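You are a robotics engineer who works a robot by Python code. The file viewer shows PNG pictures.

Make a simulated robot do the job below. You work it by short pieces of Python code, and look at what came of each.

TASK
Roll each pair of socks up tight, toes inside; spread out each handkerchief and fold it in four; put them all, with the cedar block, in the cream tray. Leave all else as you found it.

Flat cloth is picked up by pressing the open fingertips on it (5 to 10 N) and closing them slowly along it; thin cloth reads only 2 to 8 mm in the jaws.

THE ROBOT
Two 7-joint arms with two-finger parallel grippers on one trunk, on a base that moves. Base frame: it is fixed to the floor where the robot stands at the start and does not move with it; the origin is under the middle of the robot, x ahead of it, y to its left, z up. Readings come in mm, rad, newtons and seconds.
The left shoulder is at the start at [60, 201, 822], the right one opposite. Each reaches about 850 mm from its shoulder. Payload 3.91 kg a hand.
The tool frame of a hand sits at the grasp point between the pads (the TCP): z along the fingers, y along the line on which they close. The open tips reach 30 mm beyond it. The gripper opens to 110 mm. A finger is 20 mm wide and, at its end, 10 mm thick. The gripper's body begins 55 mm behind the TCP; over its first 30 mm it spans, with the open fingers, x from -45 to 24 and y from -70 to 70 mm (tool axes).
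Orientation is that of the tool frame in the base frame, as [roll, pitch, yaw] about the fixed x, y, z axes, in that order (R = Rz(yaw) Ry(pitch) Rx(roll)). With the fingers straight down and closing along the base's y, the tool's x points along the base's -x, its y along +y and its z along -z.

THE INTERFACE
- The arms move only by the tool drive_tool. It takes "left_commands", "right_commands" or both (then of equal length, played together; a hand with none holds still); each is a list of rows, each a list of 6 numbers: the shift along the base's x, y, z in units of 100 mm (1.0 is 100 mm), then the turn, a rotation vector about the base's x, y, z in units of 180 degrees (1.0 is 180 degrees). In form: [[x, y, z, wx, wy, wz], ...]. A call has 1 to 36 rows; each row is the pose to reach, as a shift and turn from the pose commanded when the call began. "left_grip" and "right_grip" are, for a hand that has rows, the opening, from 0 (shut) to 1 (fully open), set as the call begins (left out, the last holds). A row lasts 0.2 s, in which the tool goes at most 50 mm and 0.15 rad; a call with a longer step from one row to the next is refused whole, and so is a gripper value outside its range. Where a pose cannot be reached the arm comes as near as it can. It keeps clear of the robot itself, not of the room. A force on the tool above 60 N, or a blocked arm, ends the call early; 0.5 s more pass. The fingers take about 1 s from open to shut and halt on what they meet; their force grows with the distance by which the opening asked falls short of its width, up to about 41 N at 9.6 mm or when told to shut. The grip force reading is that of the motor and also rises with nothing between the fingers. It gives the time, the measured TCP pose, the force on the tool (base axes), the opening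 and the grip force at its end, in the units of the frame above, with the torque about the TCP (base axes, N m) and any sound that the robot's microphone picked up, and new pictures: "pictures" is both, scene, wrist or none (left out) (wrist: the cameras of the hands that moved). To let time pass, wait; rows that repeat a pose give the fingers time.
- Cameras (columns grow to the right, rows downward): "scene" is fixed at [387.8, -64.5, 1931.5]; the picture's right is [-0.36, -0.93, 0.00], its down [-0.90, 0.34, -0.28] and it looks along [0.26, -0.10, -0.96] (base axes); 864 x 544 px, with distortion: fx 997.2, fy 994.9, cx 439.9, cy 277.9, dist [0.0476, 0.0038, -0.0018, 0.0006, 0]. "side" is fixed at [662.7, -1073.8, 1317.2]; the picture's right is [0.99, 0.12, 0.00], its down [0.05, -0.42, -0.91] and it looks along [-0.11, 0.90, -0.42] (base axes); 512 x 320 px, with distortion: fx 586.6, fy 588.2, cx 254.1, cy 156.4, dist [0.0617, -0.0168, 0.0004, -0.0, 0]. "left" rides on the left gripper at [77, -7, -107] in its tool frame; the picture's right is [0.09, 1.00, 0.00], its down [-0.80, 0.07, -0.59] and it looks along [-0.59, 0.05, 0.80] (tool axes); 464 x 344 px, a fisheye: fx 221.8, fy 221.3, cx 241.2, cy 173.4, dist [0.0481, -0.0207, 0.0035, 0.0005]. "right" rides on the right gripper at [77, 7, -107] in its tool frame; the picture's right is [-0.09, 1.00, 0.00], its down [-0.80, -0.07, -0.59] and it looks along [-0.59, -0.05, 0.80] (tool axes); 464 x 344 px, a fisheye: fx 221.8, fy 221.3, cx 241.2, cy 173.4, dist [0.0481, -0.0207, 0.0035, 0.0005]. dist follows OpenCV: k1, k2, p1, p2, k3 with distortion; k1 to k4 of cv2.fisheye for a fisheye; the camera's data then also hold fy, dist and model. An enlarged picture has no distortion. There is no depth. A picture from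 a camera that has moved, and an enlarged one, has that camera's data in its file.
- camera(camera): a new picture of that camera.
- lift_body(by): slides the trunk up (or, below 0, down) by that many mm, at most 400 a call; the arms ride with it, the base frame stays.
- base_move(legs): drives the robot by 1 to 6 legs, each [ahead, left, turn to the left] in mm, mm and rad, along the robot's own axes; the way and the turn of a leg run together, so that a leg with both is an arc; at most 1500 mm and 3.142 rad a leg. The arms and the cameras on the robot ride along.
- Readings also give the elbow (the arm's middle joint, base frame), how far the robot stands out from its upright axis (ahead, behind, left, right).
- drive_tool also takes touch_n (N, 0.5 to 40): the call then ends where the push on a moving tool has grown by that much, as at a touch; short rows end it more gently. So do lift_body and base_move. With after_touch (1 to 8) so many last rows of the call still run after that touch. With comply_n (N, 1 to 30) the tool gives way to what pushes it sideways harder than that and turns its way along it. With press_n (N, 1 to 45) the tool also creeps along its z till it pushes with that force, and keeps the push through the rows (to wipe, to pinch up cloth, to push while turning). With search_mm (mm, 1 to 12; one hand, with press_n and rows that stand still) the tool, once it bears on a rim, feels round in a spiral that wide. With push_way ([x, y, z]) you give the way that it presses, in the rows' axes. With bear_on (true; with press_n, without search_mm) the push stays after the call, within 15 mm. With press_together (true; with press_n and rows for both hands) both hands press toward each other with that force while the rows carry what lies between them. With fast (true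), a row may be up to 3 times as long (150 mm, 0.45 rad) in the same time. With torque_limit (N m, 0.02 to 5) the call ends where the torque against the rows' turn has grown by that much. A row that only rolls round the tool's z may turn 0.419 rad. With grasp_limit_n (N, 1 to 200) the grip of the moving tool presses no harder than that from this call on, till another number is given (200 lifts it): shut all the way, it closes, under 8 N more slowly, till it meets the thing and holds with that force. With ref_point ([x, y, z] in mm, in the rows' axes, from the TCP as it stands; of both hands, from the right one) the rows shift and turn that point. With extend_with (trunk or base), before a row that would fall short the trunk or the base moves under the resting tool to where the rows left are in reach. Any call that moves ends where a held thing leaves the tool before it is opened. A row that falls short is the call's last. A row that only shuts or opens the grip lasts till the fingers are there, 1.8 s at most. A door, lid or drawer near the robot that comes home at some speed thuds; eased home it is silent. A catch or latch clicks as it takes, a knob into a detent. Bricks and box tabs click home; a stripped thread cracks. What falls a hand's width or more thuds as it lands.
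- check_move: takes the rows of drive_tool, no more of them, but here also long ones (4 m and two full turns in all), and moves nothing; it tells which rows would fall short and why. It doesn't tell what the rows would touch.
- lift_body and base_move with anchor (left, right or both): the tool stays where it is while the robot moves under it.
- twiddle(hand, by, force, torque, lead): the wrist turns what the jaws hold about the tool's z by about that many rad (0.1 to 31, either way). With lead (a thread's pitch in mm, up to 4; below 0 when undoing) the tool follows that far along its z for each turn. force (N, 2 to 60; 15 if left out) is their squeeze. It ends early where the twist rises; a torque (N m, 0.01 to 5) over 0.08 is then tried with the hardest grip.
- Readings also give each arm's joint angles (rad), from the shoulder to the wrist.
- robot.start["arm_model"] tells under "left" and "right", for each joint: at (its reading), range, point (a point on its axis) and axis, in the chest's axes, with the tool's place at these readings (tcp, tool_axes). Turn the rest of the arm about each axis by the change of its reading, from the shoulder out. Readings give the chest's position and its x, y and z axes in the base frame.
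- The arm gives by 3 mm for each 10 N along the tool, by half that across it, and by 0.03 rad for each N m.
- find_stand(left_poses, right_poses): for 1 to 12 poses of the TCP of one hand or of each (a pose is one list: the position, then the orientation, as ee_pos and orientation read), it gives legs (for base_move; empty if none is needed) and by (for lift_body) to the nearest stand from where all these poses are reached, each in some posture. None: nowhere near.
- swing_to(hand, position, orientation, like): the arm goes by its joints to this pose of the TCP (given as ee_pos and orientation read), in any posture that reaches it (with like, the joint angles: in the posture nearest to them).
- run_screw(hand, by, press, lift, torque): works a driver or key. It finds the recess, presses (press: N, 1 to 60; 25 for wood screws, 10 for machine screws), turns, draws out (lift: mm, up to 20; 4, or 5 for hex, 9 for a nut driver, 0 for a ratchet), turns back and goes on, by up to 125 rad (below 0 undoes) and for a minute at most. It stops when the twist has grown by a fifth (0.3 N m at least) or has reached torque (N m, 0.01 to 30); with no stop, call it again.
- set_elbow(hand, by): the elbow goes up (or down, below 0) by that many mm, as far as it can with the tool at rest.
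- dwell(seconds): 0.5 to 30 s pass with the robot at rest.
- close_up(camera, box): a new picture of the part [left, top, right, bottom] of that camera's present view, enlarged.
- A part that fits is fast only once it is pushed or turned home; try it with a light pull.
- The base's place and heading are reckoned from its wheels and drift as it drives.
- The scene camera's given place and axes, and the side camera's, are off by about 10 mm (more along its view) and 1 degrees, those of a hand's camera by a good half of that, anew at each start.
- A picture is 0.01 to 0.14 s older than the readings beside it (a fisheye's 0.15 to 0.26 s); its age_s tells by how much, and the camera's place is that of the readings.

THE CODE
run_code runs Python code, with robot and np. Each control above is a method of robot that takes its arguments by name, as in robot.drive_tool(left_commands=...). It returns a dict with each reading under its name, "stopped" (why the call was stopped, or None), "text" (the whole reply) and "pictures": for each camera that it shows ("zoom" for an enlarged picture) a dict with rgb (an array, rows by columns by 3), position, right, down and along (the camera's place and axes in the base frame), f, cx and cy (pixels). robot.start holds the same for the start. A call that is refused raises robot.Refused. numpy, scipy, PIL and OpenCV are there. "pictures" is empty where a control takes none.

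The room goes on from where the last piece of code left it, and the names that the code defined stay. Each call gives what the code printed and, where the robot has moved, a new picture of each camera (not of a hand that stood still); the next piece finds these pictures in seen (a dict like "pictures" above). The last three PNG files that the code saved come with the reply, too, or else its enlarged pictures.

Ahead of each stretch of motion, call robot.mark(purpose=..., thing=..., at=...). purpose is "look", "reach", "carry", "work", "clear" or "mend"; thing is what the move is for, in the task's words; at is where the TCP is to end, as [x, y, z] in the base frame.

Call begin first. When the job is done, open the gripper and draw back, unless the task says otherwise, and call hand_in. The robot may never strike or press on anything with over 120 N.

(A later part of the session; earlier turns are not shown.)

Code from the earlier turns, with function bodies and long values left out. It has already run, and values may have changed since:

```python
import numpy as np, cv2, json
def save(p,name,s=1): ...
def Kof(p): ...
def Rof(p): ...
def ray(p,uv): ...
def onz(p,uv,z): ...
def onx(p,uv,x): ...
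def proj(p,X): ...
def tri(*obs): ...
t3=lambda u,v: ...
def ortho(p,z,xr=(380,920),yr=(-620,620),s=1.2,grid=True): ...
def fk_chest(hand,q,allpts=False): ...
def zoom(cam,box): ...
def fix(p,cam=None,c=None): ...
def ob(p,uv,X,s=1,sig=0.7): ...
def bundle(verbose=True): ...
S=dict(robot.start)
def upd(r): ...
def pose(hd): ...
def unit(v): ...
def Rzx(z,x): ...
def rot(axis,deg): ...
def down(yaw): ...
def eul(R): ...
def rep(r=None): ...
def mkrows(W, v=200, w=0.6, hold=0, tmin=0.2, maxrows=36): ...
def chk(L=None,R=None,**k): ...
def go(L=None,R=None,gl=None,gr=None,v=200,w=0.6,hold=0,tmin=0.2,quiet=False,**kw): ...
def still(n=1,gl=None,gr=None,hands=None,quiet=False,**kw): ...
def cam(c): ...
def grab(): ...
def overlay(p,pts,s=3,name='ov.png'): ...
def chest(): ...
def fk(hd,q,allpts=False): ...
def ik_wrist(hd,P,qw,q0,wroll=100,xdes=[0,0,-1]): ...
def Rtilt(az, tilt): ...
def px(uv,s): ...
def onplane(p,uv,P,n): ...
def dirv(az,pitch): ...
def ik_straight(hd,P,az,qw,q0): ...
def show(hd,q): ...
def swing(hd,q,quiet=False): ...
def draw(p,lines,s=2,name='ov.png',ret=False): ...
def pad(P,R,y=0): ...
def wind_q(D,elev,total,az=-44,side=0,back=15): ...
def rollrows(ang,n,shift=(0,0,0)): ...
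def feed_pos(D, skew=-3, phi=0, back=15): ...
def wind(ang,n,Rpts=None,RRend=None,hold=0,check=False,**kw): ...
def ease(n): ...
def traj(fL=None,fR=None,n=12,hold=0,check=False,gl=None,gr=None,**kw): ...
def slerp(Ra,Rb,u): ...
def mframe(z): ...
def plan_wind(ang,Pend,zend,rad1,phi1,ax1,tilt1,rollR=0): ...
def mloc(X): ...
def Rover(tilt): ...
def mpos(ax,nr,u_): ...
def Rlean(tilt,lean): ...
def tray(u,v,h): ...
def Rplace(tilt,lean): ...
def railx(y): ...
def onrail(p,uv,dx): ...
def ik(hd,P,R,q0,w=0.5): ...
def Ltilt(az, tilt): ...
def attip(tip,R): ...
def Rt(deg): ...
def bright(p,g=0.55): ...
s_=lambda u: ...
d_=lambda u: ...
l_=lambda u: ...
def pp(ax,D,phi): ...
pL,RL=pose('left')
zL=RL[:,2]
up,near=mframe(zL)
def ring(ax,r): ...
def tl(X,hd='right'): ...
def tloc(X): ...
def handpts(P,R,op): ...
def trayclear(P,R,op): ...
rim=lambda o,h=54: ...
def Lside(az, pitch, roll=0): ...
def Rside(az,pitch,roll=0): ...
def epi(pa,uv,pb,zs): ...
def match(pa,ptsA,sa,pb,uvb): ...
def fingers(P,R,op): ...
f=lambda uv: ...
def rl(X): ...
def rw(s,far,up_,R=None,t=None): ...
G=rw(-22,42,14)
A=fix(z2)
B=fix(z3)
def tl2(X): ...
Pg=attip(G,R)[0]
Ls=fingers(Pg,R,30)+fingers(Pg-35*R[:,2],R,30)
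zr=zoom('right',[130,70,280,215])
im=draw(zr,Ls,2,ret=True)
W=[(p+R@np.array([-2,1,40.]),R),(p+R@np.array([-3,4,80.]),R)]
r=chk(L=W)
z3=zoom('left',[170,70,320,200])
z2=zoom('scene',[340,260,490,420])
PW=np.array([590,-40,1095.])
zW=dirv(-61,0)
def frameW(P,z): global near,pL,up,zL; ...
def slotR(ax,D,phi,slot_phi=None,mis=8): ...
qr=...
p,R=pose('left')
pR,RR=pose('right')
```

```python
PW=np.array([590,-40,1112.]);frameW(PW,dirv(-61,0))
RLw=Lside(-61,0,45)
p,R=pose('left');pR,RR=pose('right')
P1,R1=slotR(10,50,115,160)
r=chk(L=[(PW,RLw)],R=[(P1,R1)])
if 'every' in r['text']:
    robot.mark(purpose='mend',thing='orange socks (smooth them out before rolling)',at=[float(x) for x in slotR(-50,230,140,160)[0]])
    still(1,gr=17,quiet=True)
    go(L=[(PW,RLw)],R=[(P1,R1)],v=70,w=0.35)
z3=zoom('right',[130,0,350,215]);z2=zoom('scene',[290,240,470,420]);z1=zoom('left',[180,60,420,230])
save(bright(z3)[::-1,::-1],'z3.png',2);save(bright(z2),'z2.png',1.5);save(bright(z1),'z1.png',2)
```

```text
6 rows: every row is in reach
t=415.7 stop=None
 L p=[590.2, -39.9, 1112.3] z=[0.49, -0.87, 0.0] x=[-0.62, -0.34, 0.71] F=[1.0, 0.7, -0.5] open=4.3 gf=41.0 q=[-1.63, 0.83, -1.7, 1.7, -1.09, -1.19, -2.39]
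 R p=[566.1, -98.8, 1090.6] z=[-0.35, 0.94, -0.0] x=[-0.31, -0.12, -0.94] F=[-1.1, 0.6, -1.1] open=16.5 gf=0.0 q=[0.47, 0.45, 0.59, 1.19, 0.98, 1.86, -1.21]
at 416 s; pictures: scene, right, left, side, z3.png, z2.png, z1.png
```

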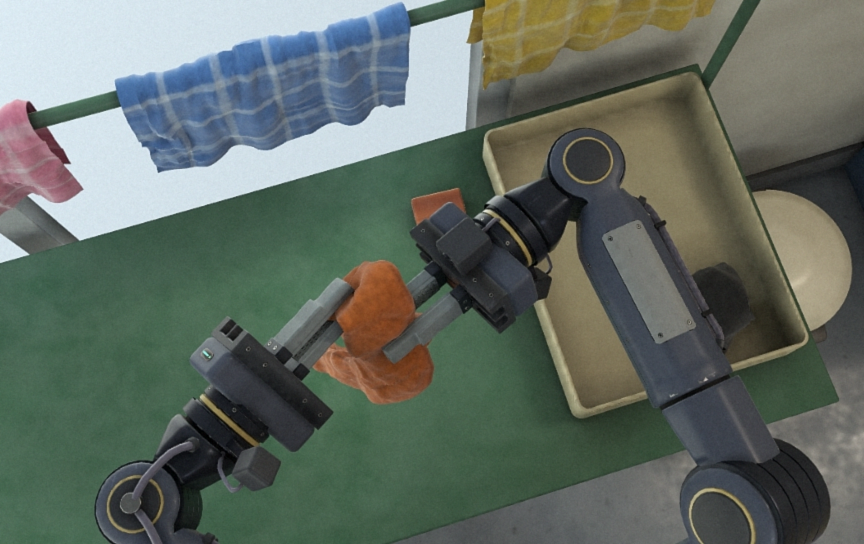

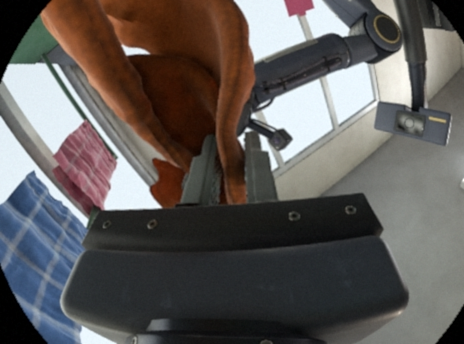

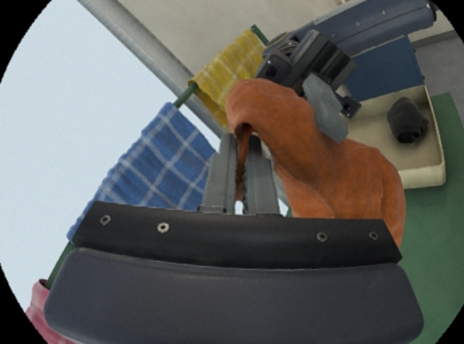

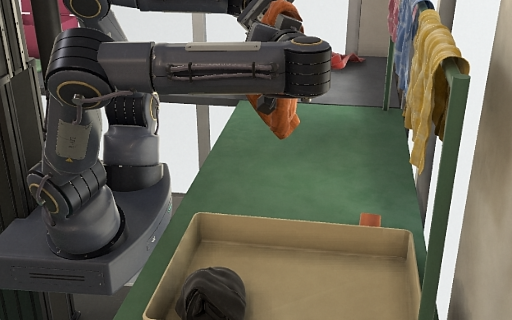

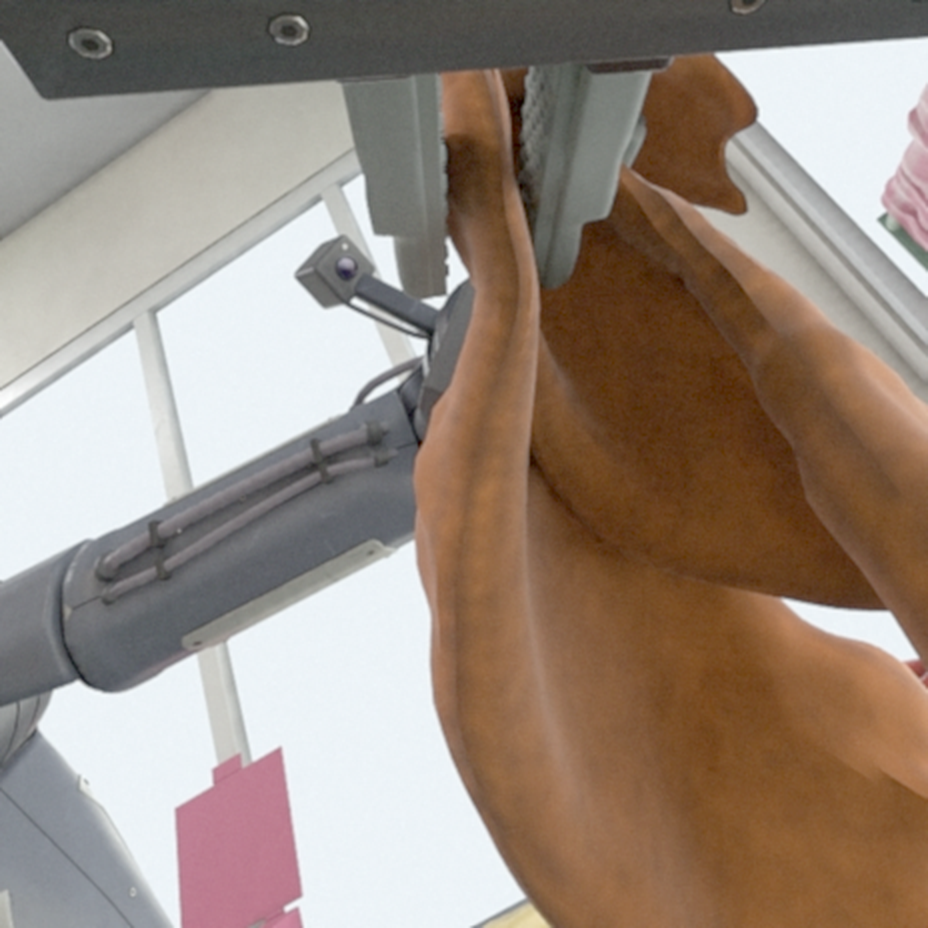

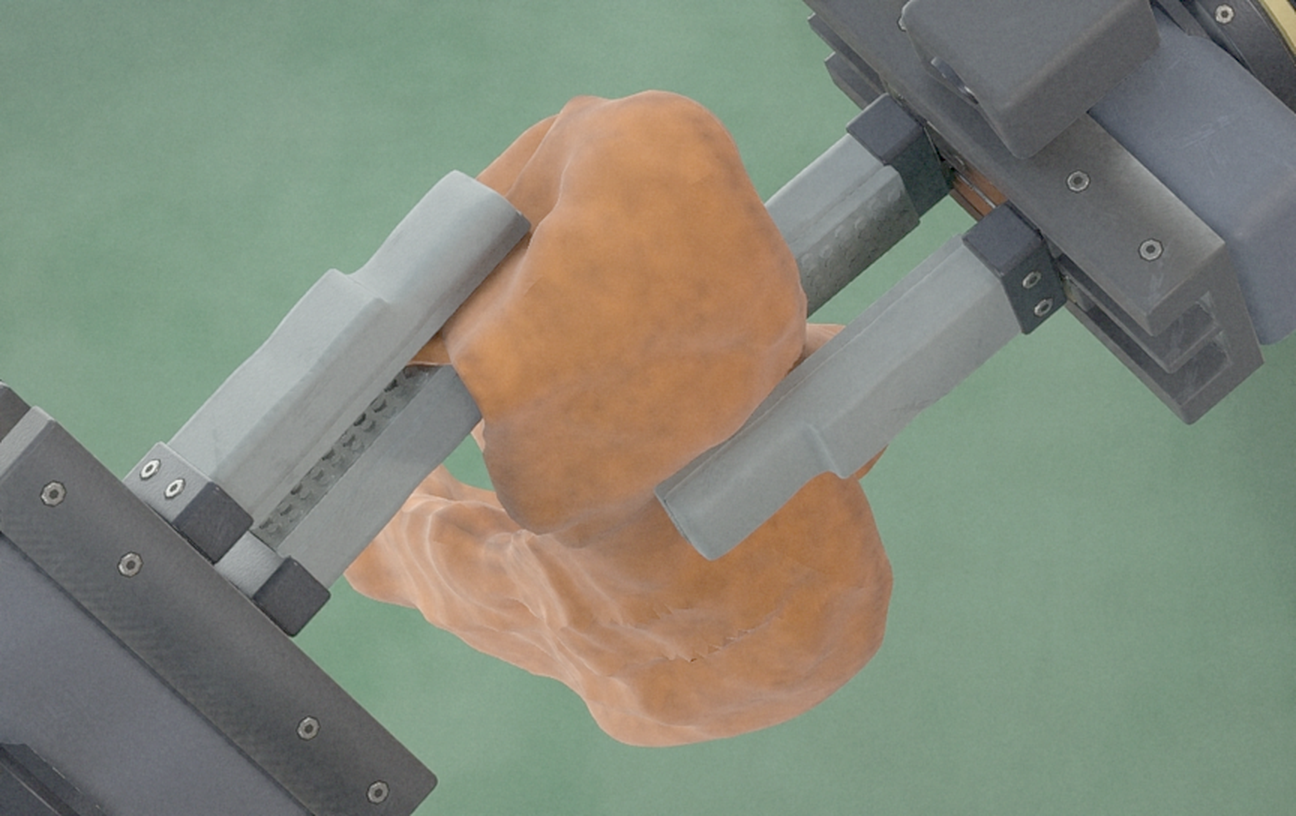

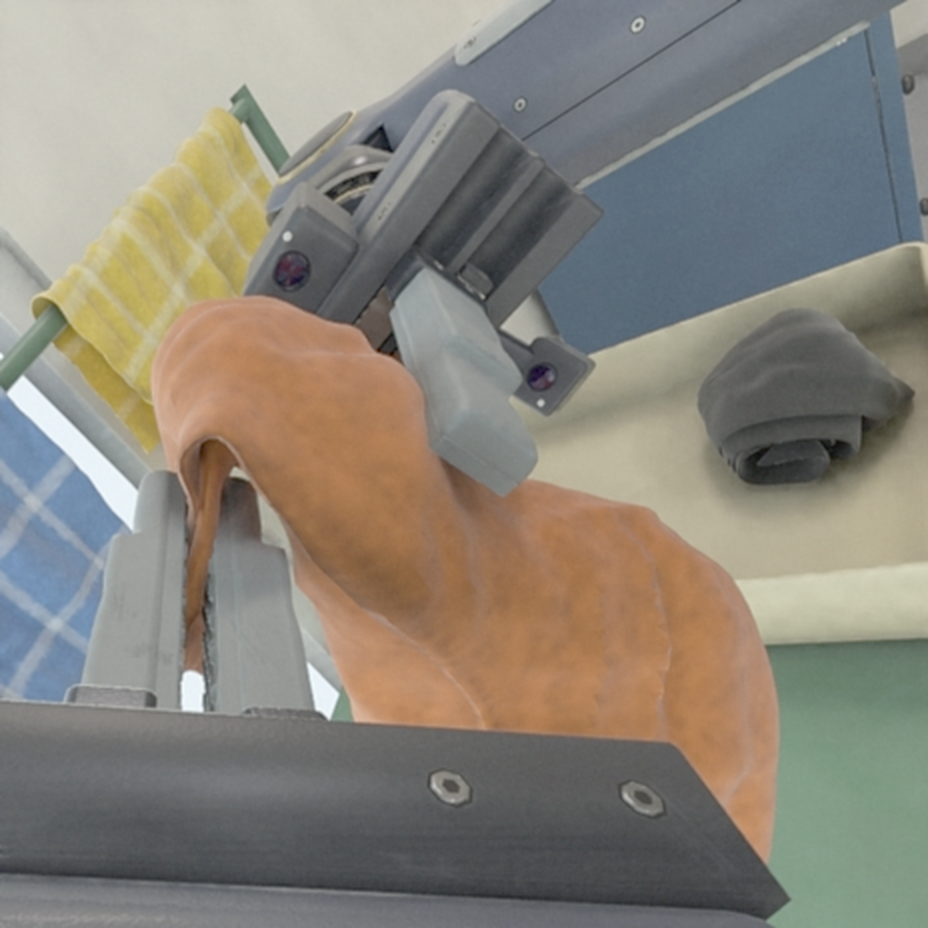

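```python
W=[slotR(12,42,92,120),slotR(8,35,64,72),slotR(-10,35,62,70)]
r=chk(R=W)
if 'every' in r['text']: go(R=W,v=45,w=0.6,gr=20)
z3=zoom('right',[130,0,350,215]);z2=zoom('scene',[290,240,470,420]);z1=zoom('left',[180,60,420,230])
save(bright(z3)[::-1,::-1],'z3.png',2);save(bright(z2),'z2.png',1.5);save(bright(z1),'z1.png',2)
```

```text
16 rows: every row is in reach
t=420.0 stop=None
 L p=[590.1, -39.8, 1112.0] z=[0.48, -0.87, 0.0] x=[-0.62, -0.34, 0.71] F=[0.9, 2.2, -0.9] open=4.3 gf=41.1 q=[-1.63, 0.83, -1.7, 1.7, -1.09, -1.19, -2.39]
 R p=[569.5, -74.4, 1128.7] z=[-0.36, 0.93, 0.0] x=[-0.87, -0.34, 0.35] F=[-1.1, -1.0, -0.5] open=19.8 gf=0.4 q=[0.29, 0.44, 0.45, 1.09, 1.07, 1.86, 0.47]
at 421 s; pictures: scene, right, side, z3.png, z2.png, z1.png
```

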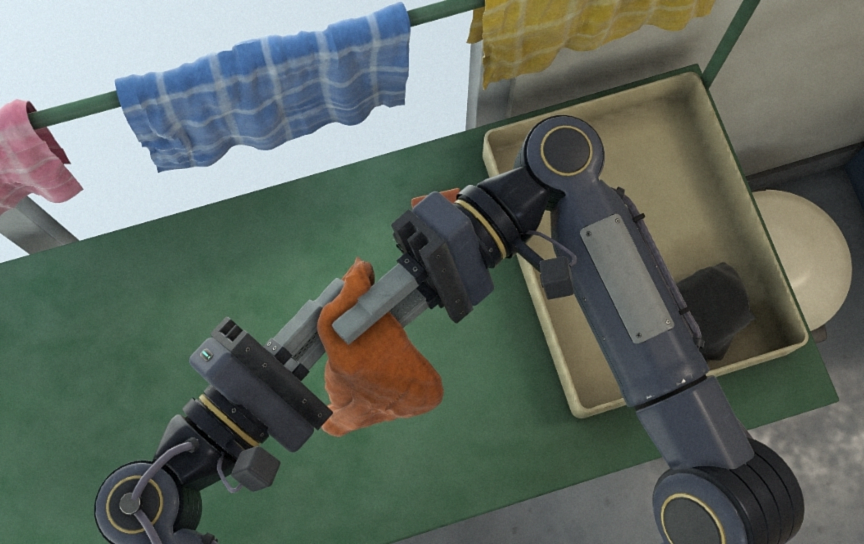

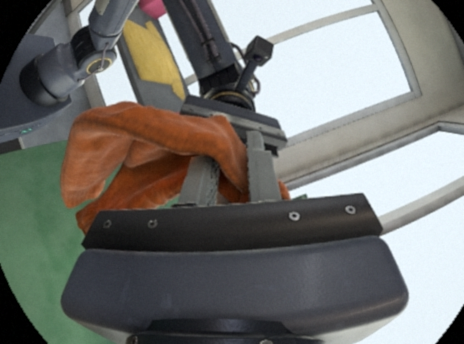

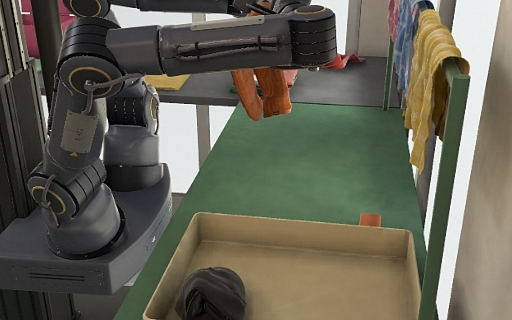

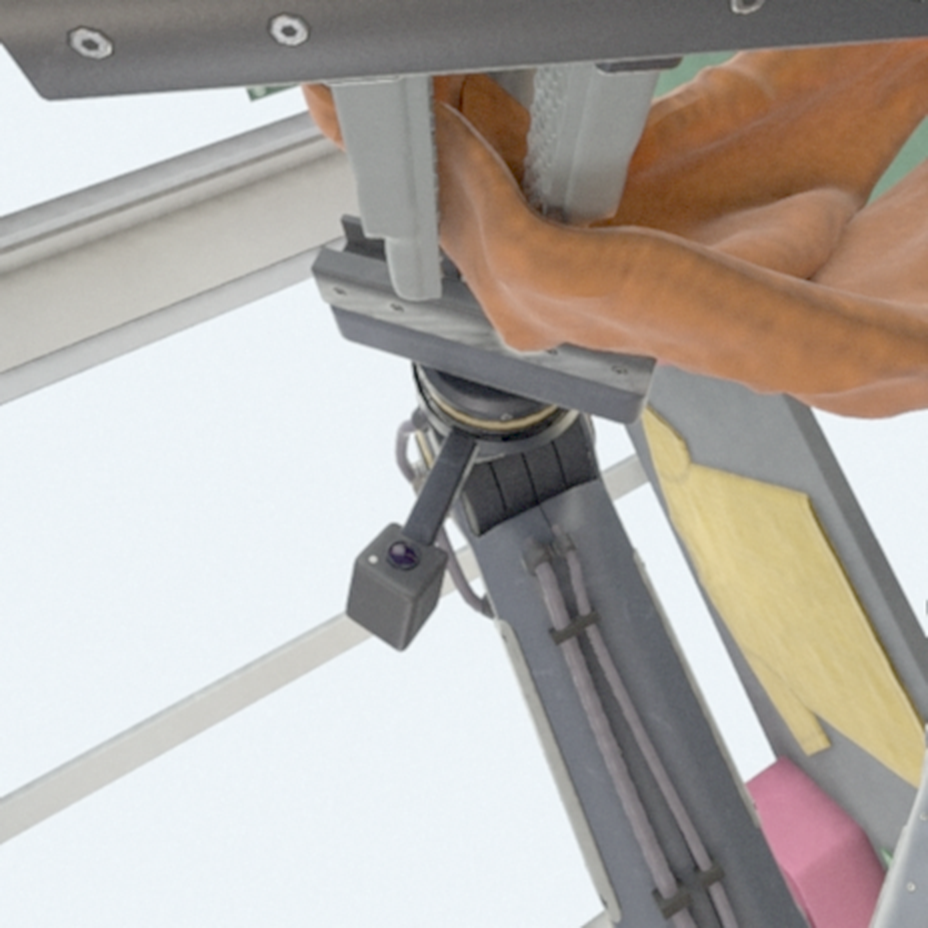

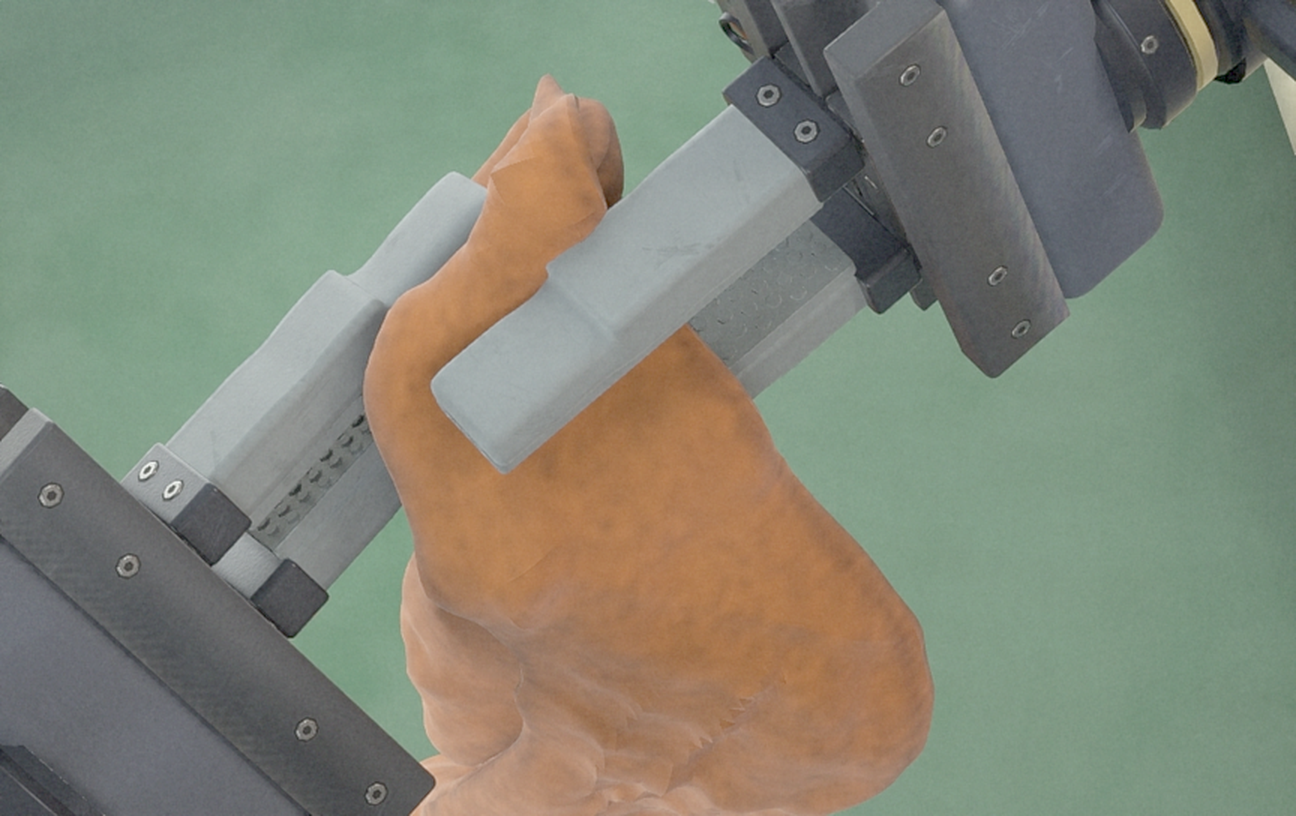

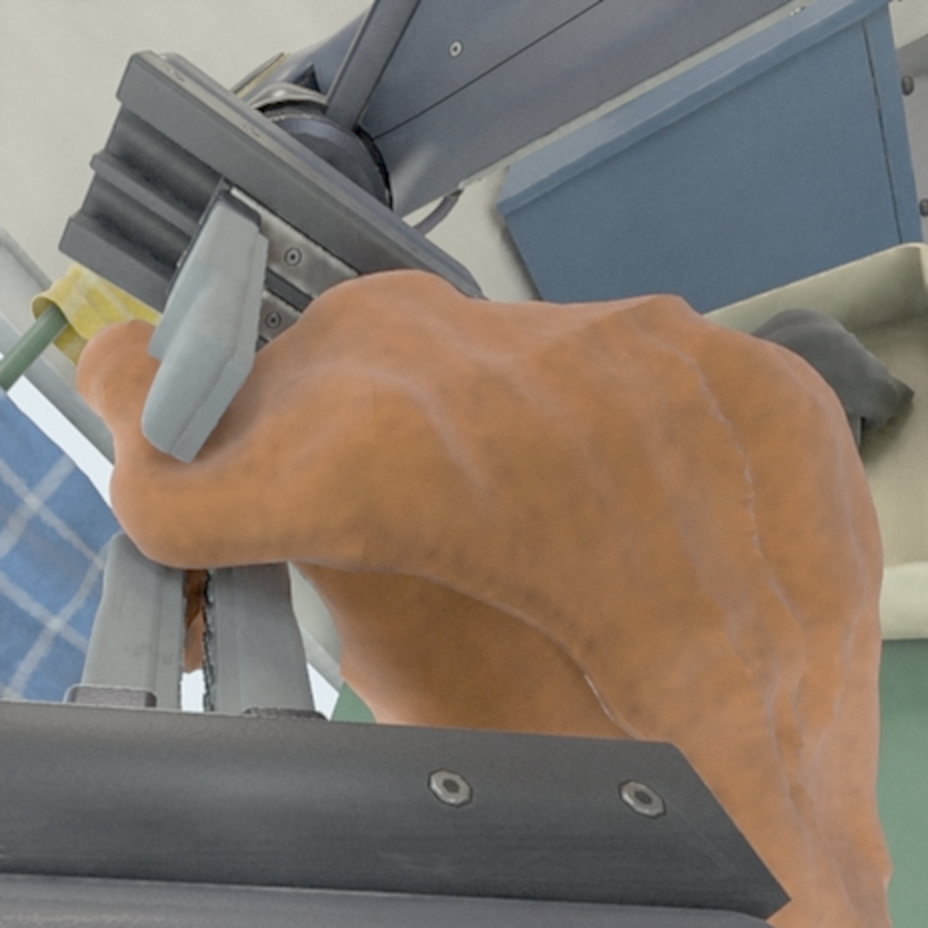

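```python
import inspect
rep()
a=cam('scene');b=cam('side');l=cam('left');r=cam('right')
save(a,'a.png',1.3)
print(proj(fix(a),np.array([[590,-40,1112.]])),proj(fix(b),np.array([[590,-40,1112.]])))
im=np.hstack([l['rgb'],r['rgb']]);save(im,'c.png',1.6)
z=zoom('side',[160,0,340,130]);save(z,'b.png',1)
print(z['rgb'].shape)
```

```text
t=420.0 stop=None
 L p=[590.1, -39.8, 1112.0] z=[0.48, -0.87, 0.0] x=[-0.62, -0.34, 0.71] F=[0.9, 2.2, -0.9] open=4.3 gf=41.1 q=[-1.63, 0.83, -1.7, 1.7, -1.09, -1.19, -2.39]
 R p=[569.5, -74.4, 1128.7] z=[-0.36, 0.93, 0.0] x=[-0.87, -0.34, 0.35] F=[-1.1, -1.0, -0.5] open=19.8 gf=0.4 q=[0.29, 0.44, 0.45, 1.09, 1.07, 1.86, 0.47]
[326.74513432 316.59732731] [282.79230218  15.10220349]
(320, 512, 3)
at 423 s; pictures: a.png, c.png, b.png
```

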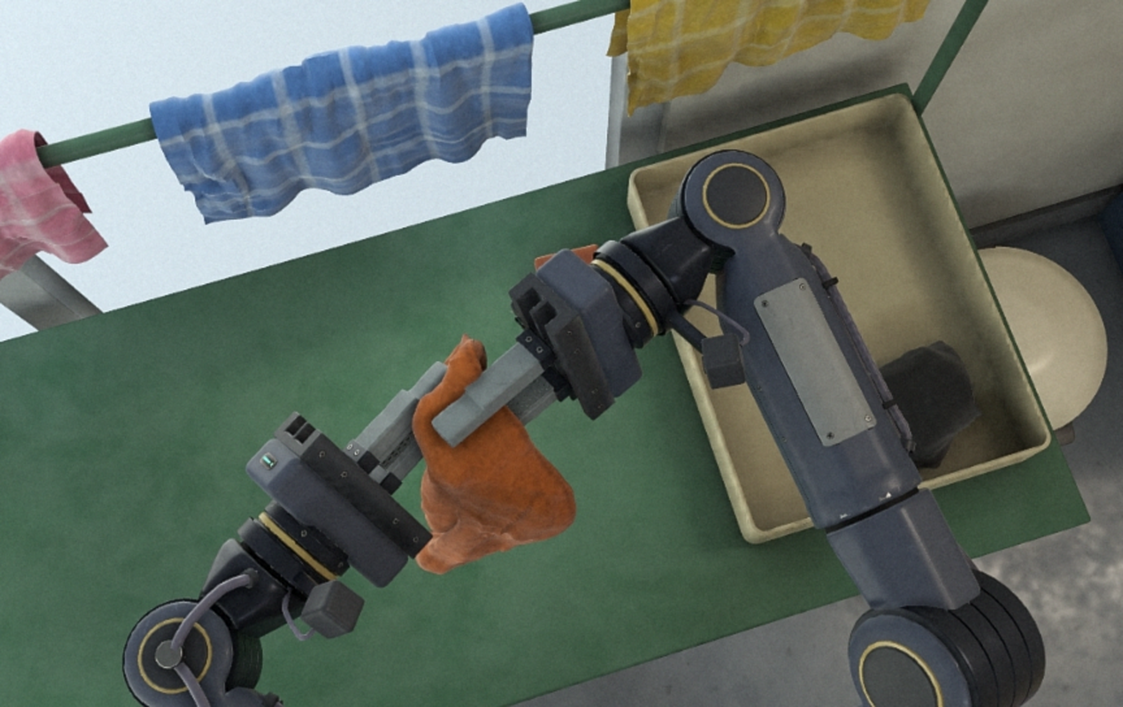

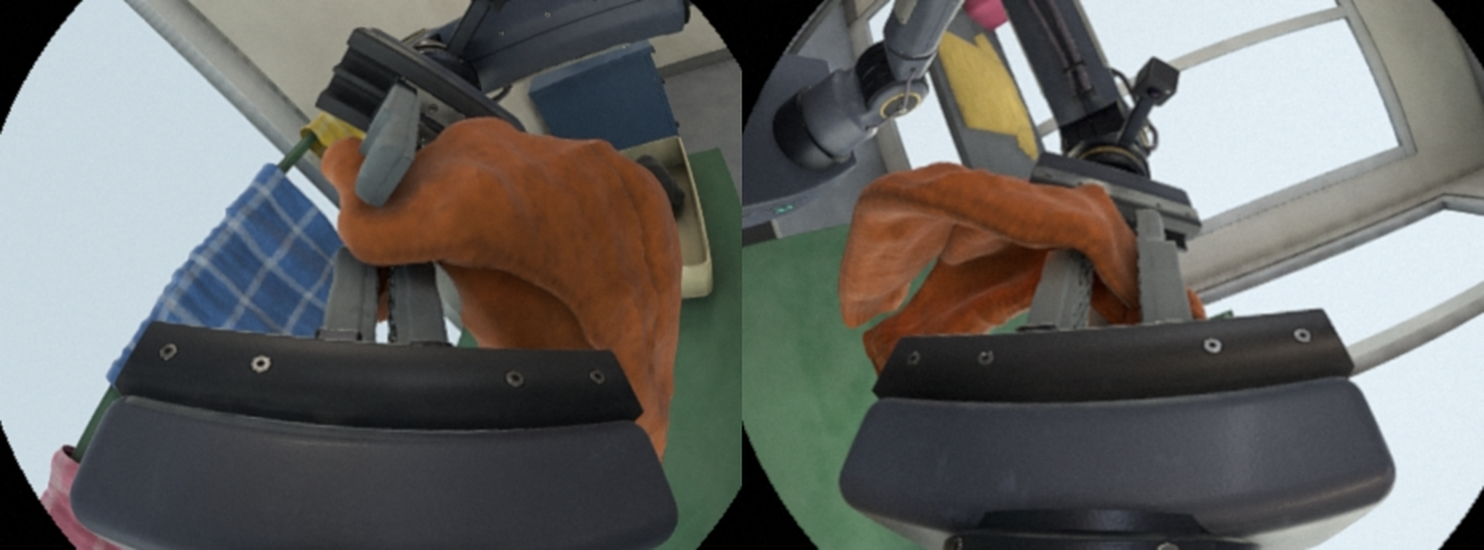

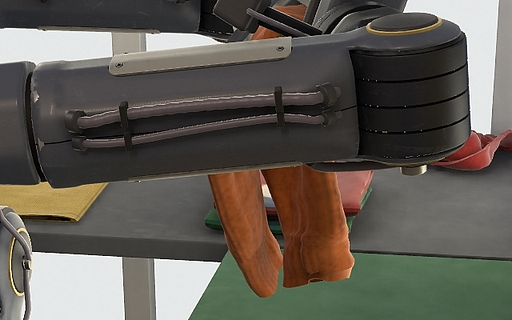

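```python
z=zoom('scene',[280,230,480,460]);save(z,'a.png',1.5)
print(z['rgb'].shape)
z2=zoom('left',[80,40,460,300]);save(z2,'b.png',2)
z3=zoom('right',[40,60,340,260]);save(z3,'c.png',2)
print(pL,zL,up,near)
```

```text
(544, 864, 3)
[ 590.  -40. 1112.] [ 0.48480962 -0.87461971  0.        ] [0. 0. 1.] [-0.87461971 -0.48480962  0.        ]
at 423 s; pictures: a.png, b.png, c.png
```

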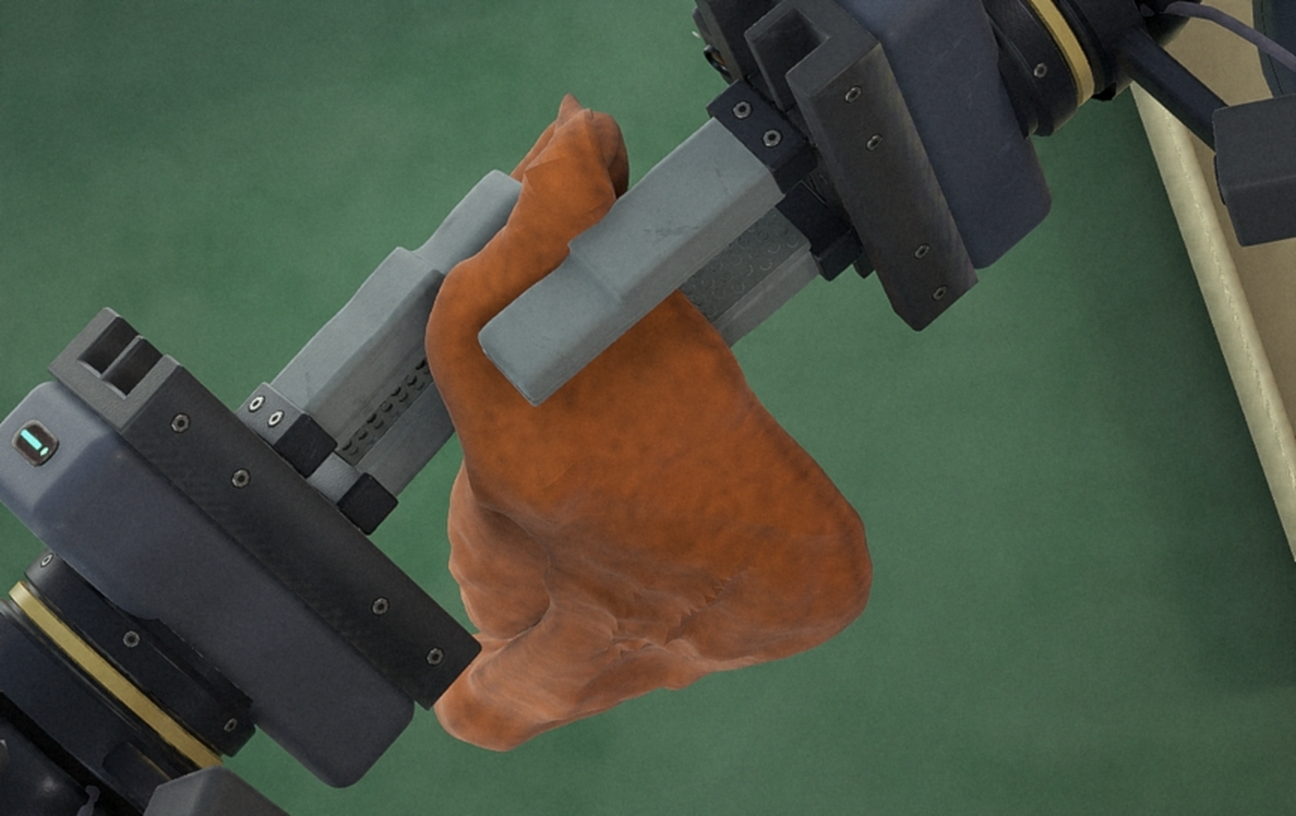

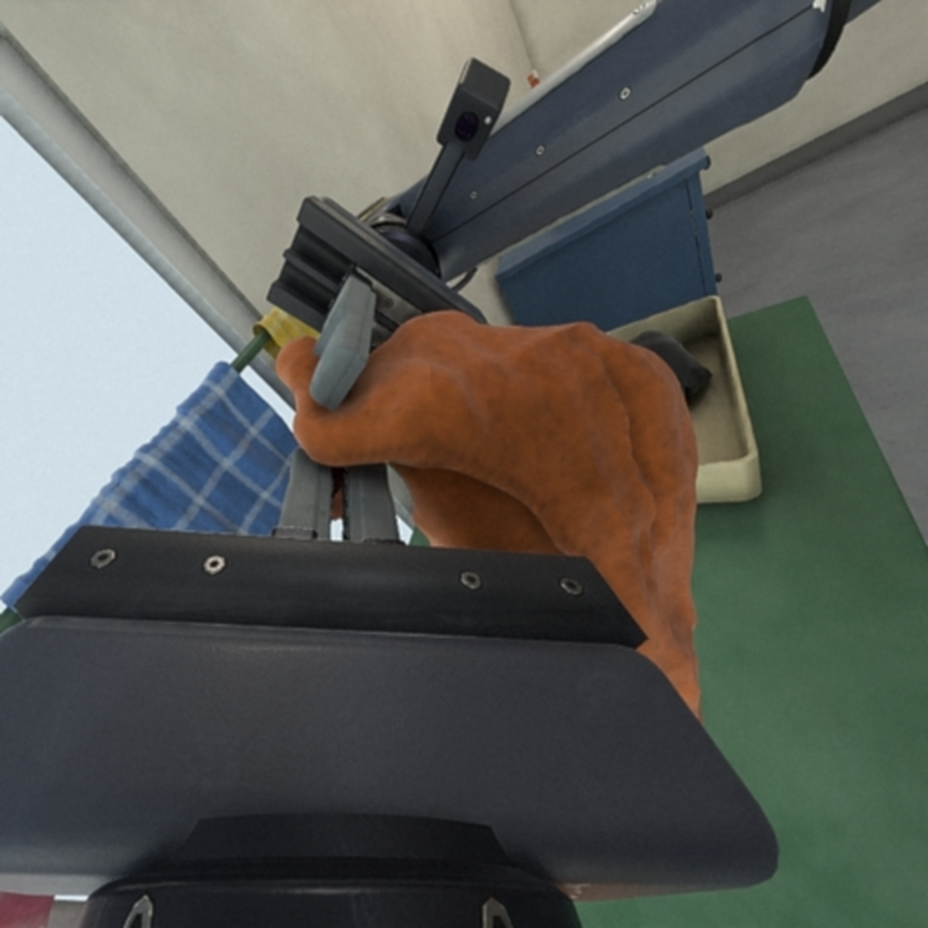

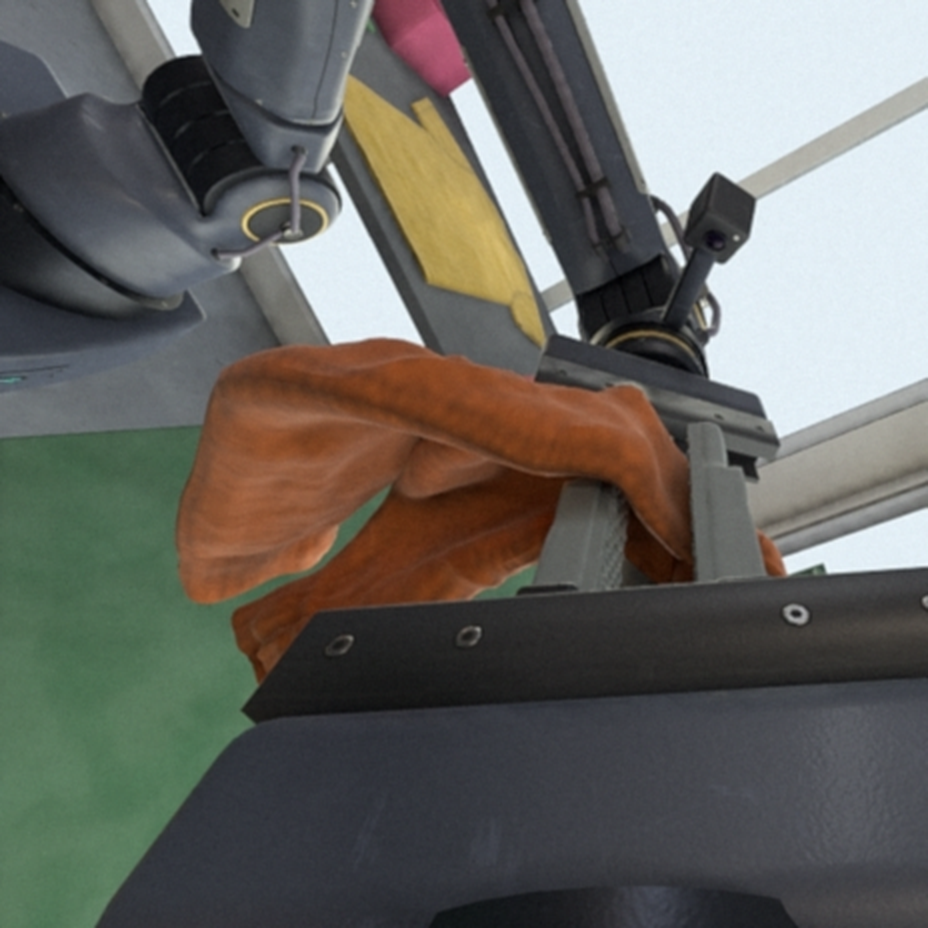

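```python
W=[slotR(-8,65,68,72),slotR(-8,105,74,78)]
r=chk(R=W)
if 'every' in r['text']:
    robot.mark(purpose='work',thing='orange socks',at=W[-1][0].tolist())
    go(R=W,v=60,hold=2)
    z=zoom('scene',[230,230,490,520]);save(z,'a.png',1.5)
    l=cam('left');r=cam('right');save(np.hstack([l['rgb'],r['rgb']]),'b.png',1.8)
```

```text
4 rows: every row is in reach
t=424.6 stop=None
 L p=[590.3, -40.1, 1112.0] z=[0.48, -0.87, 0.0] x=[-0.62, -0.34, 0.71] F=[0.9, 0.5, -0.3] open=4.3 gf=41.0 q=[-1.63, 0.83, -1.7, 1.7, -1.09, -1.19, -2.39]
 R p=[508.4, -109.9, 1140.7] z=[-0.35, 0.94, -0.0] x=[-0.92, -0.35, 0.21] F=[-0.8, 0.7, -1.5] open=19.5 gf=0.1 q=[0.43, 0.24, 0.45, 1.27, 1.14, 1.96, 0.29]
at 426 s; pictures: scene, right, side, a.png, b.png
```

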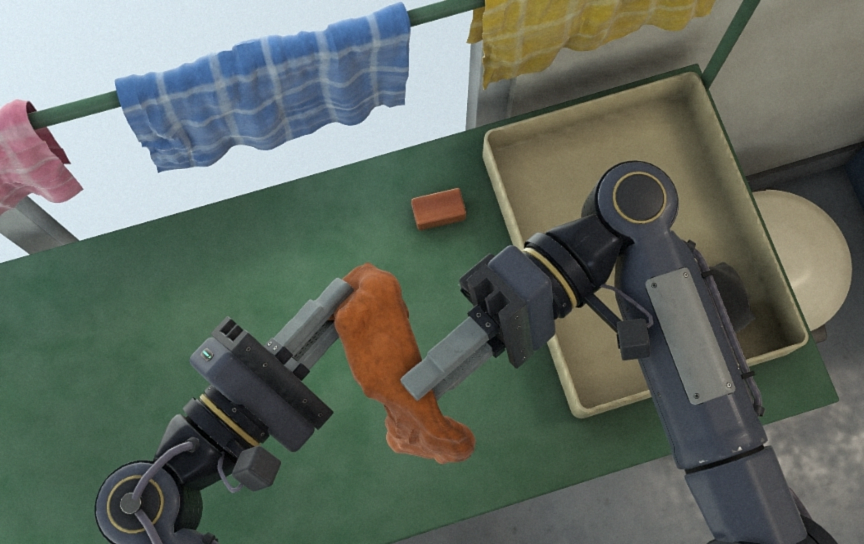

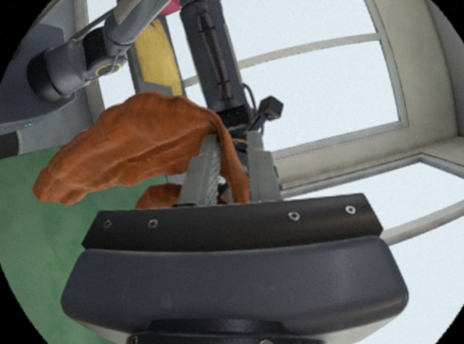

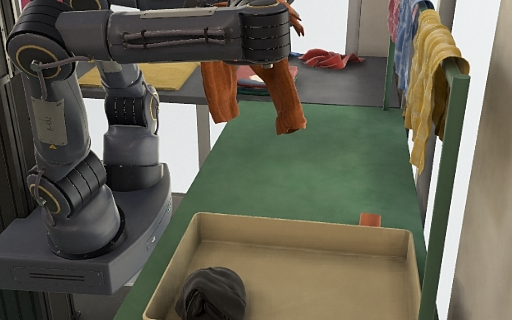

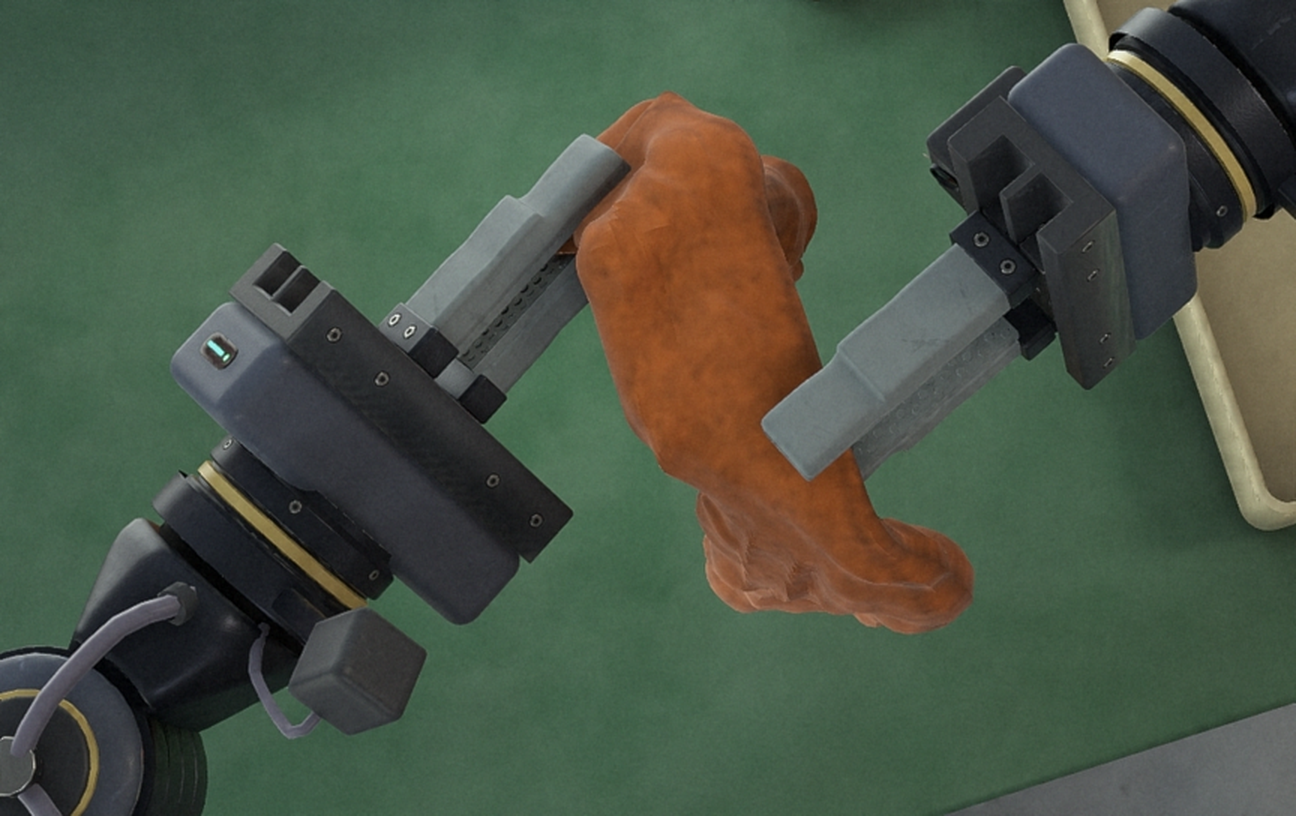

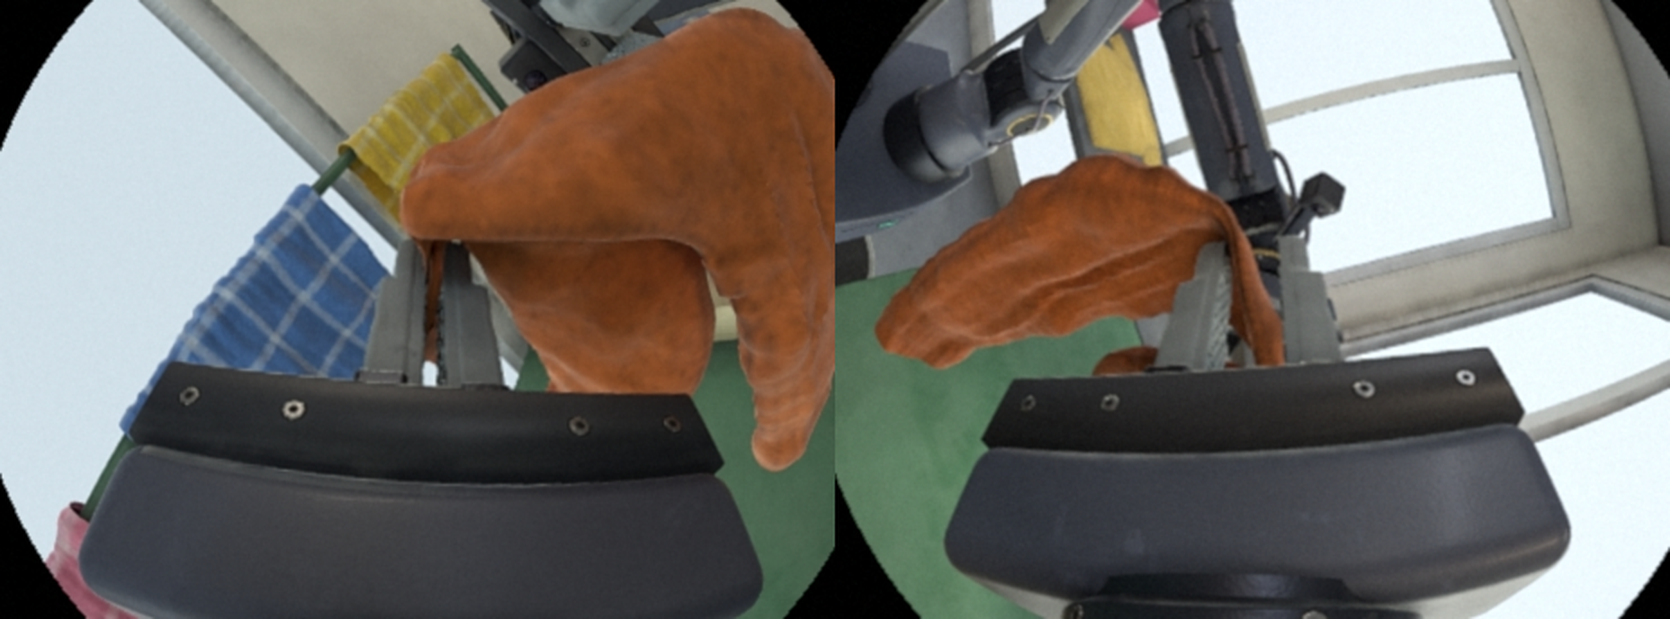

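```python
z=zoom('side',[170,0,360,150]);save(z,'a.png',2)
z2=zoom('left',[180,40,464,300]);save(z2,'b.png',1.6)
```

```text
at 429 s; pictures: a.png, b.png
```

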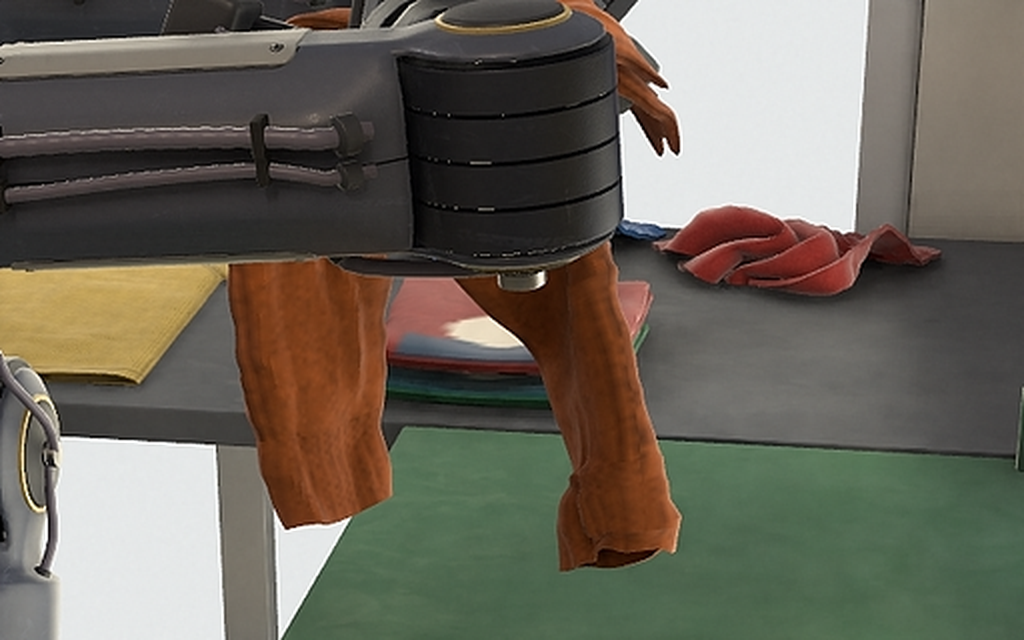

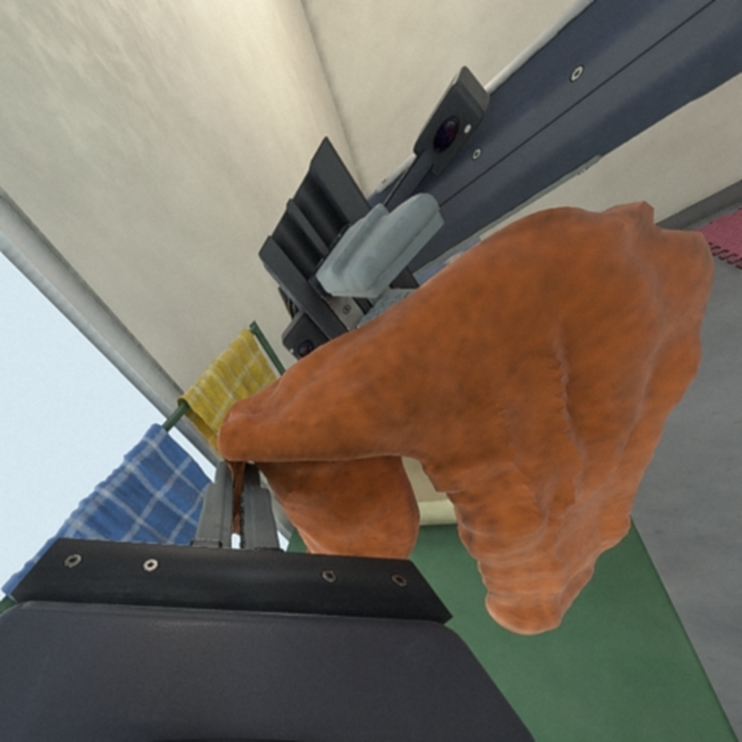

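```python
for ang in (3,5,7,9.2):
    print(ang, robot.check_move(left_commands=rollrows(ang,int(np.ceil(ang/0.3))))['text'][:400])
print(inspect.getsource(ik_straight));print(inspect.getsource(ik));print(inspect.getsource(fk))
for j in robot.start['arm_model']['left']['joints'] if 'joints' in robot.start['arm_model']['left'] else []: print(j['range'])
print([k for k in S if 'elbow' in k or 'chest' in k],S.get('left_elbow'),S.get('right_elbow'))
```

```text
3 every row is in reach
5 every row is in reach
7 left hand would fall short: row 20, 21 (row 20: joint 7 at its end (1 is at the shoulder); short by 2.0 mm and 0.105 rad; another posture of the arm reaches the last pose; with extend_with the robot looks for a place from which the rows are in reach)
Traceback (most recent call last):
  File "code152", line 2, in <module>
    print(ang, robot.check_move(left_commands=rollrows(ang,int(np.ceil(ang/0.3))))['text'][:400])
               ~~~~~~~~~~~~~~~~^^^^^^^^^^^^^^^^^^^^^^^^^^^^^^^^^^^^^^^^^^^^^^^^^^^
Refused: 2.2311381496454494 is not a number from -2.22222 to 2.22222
at 429 s; pictures: scene, side
```

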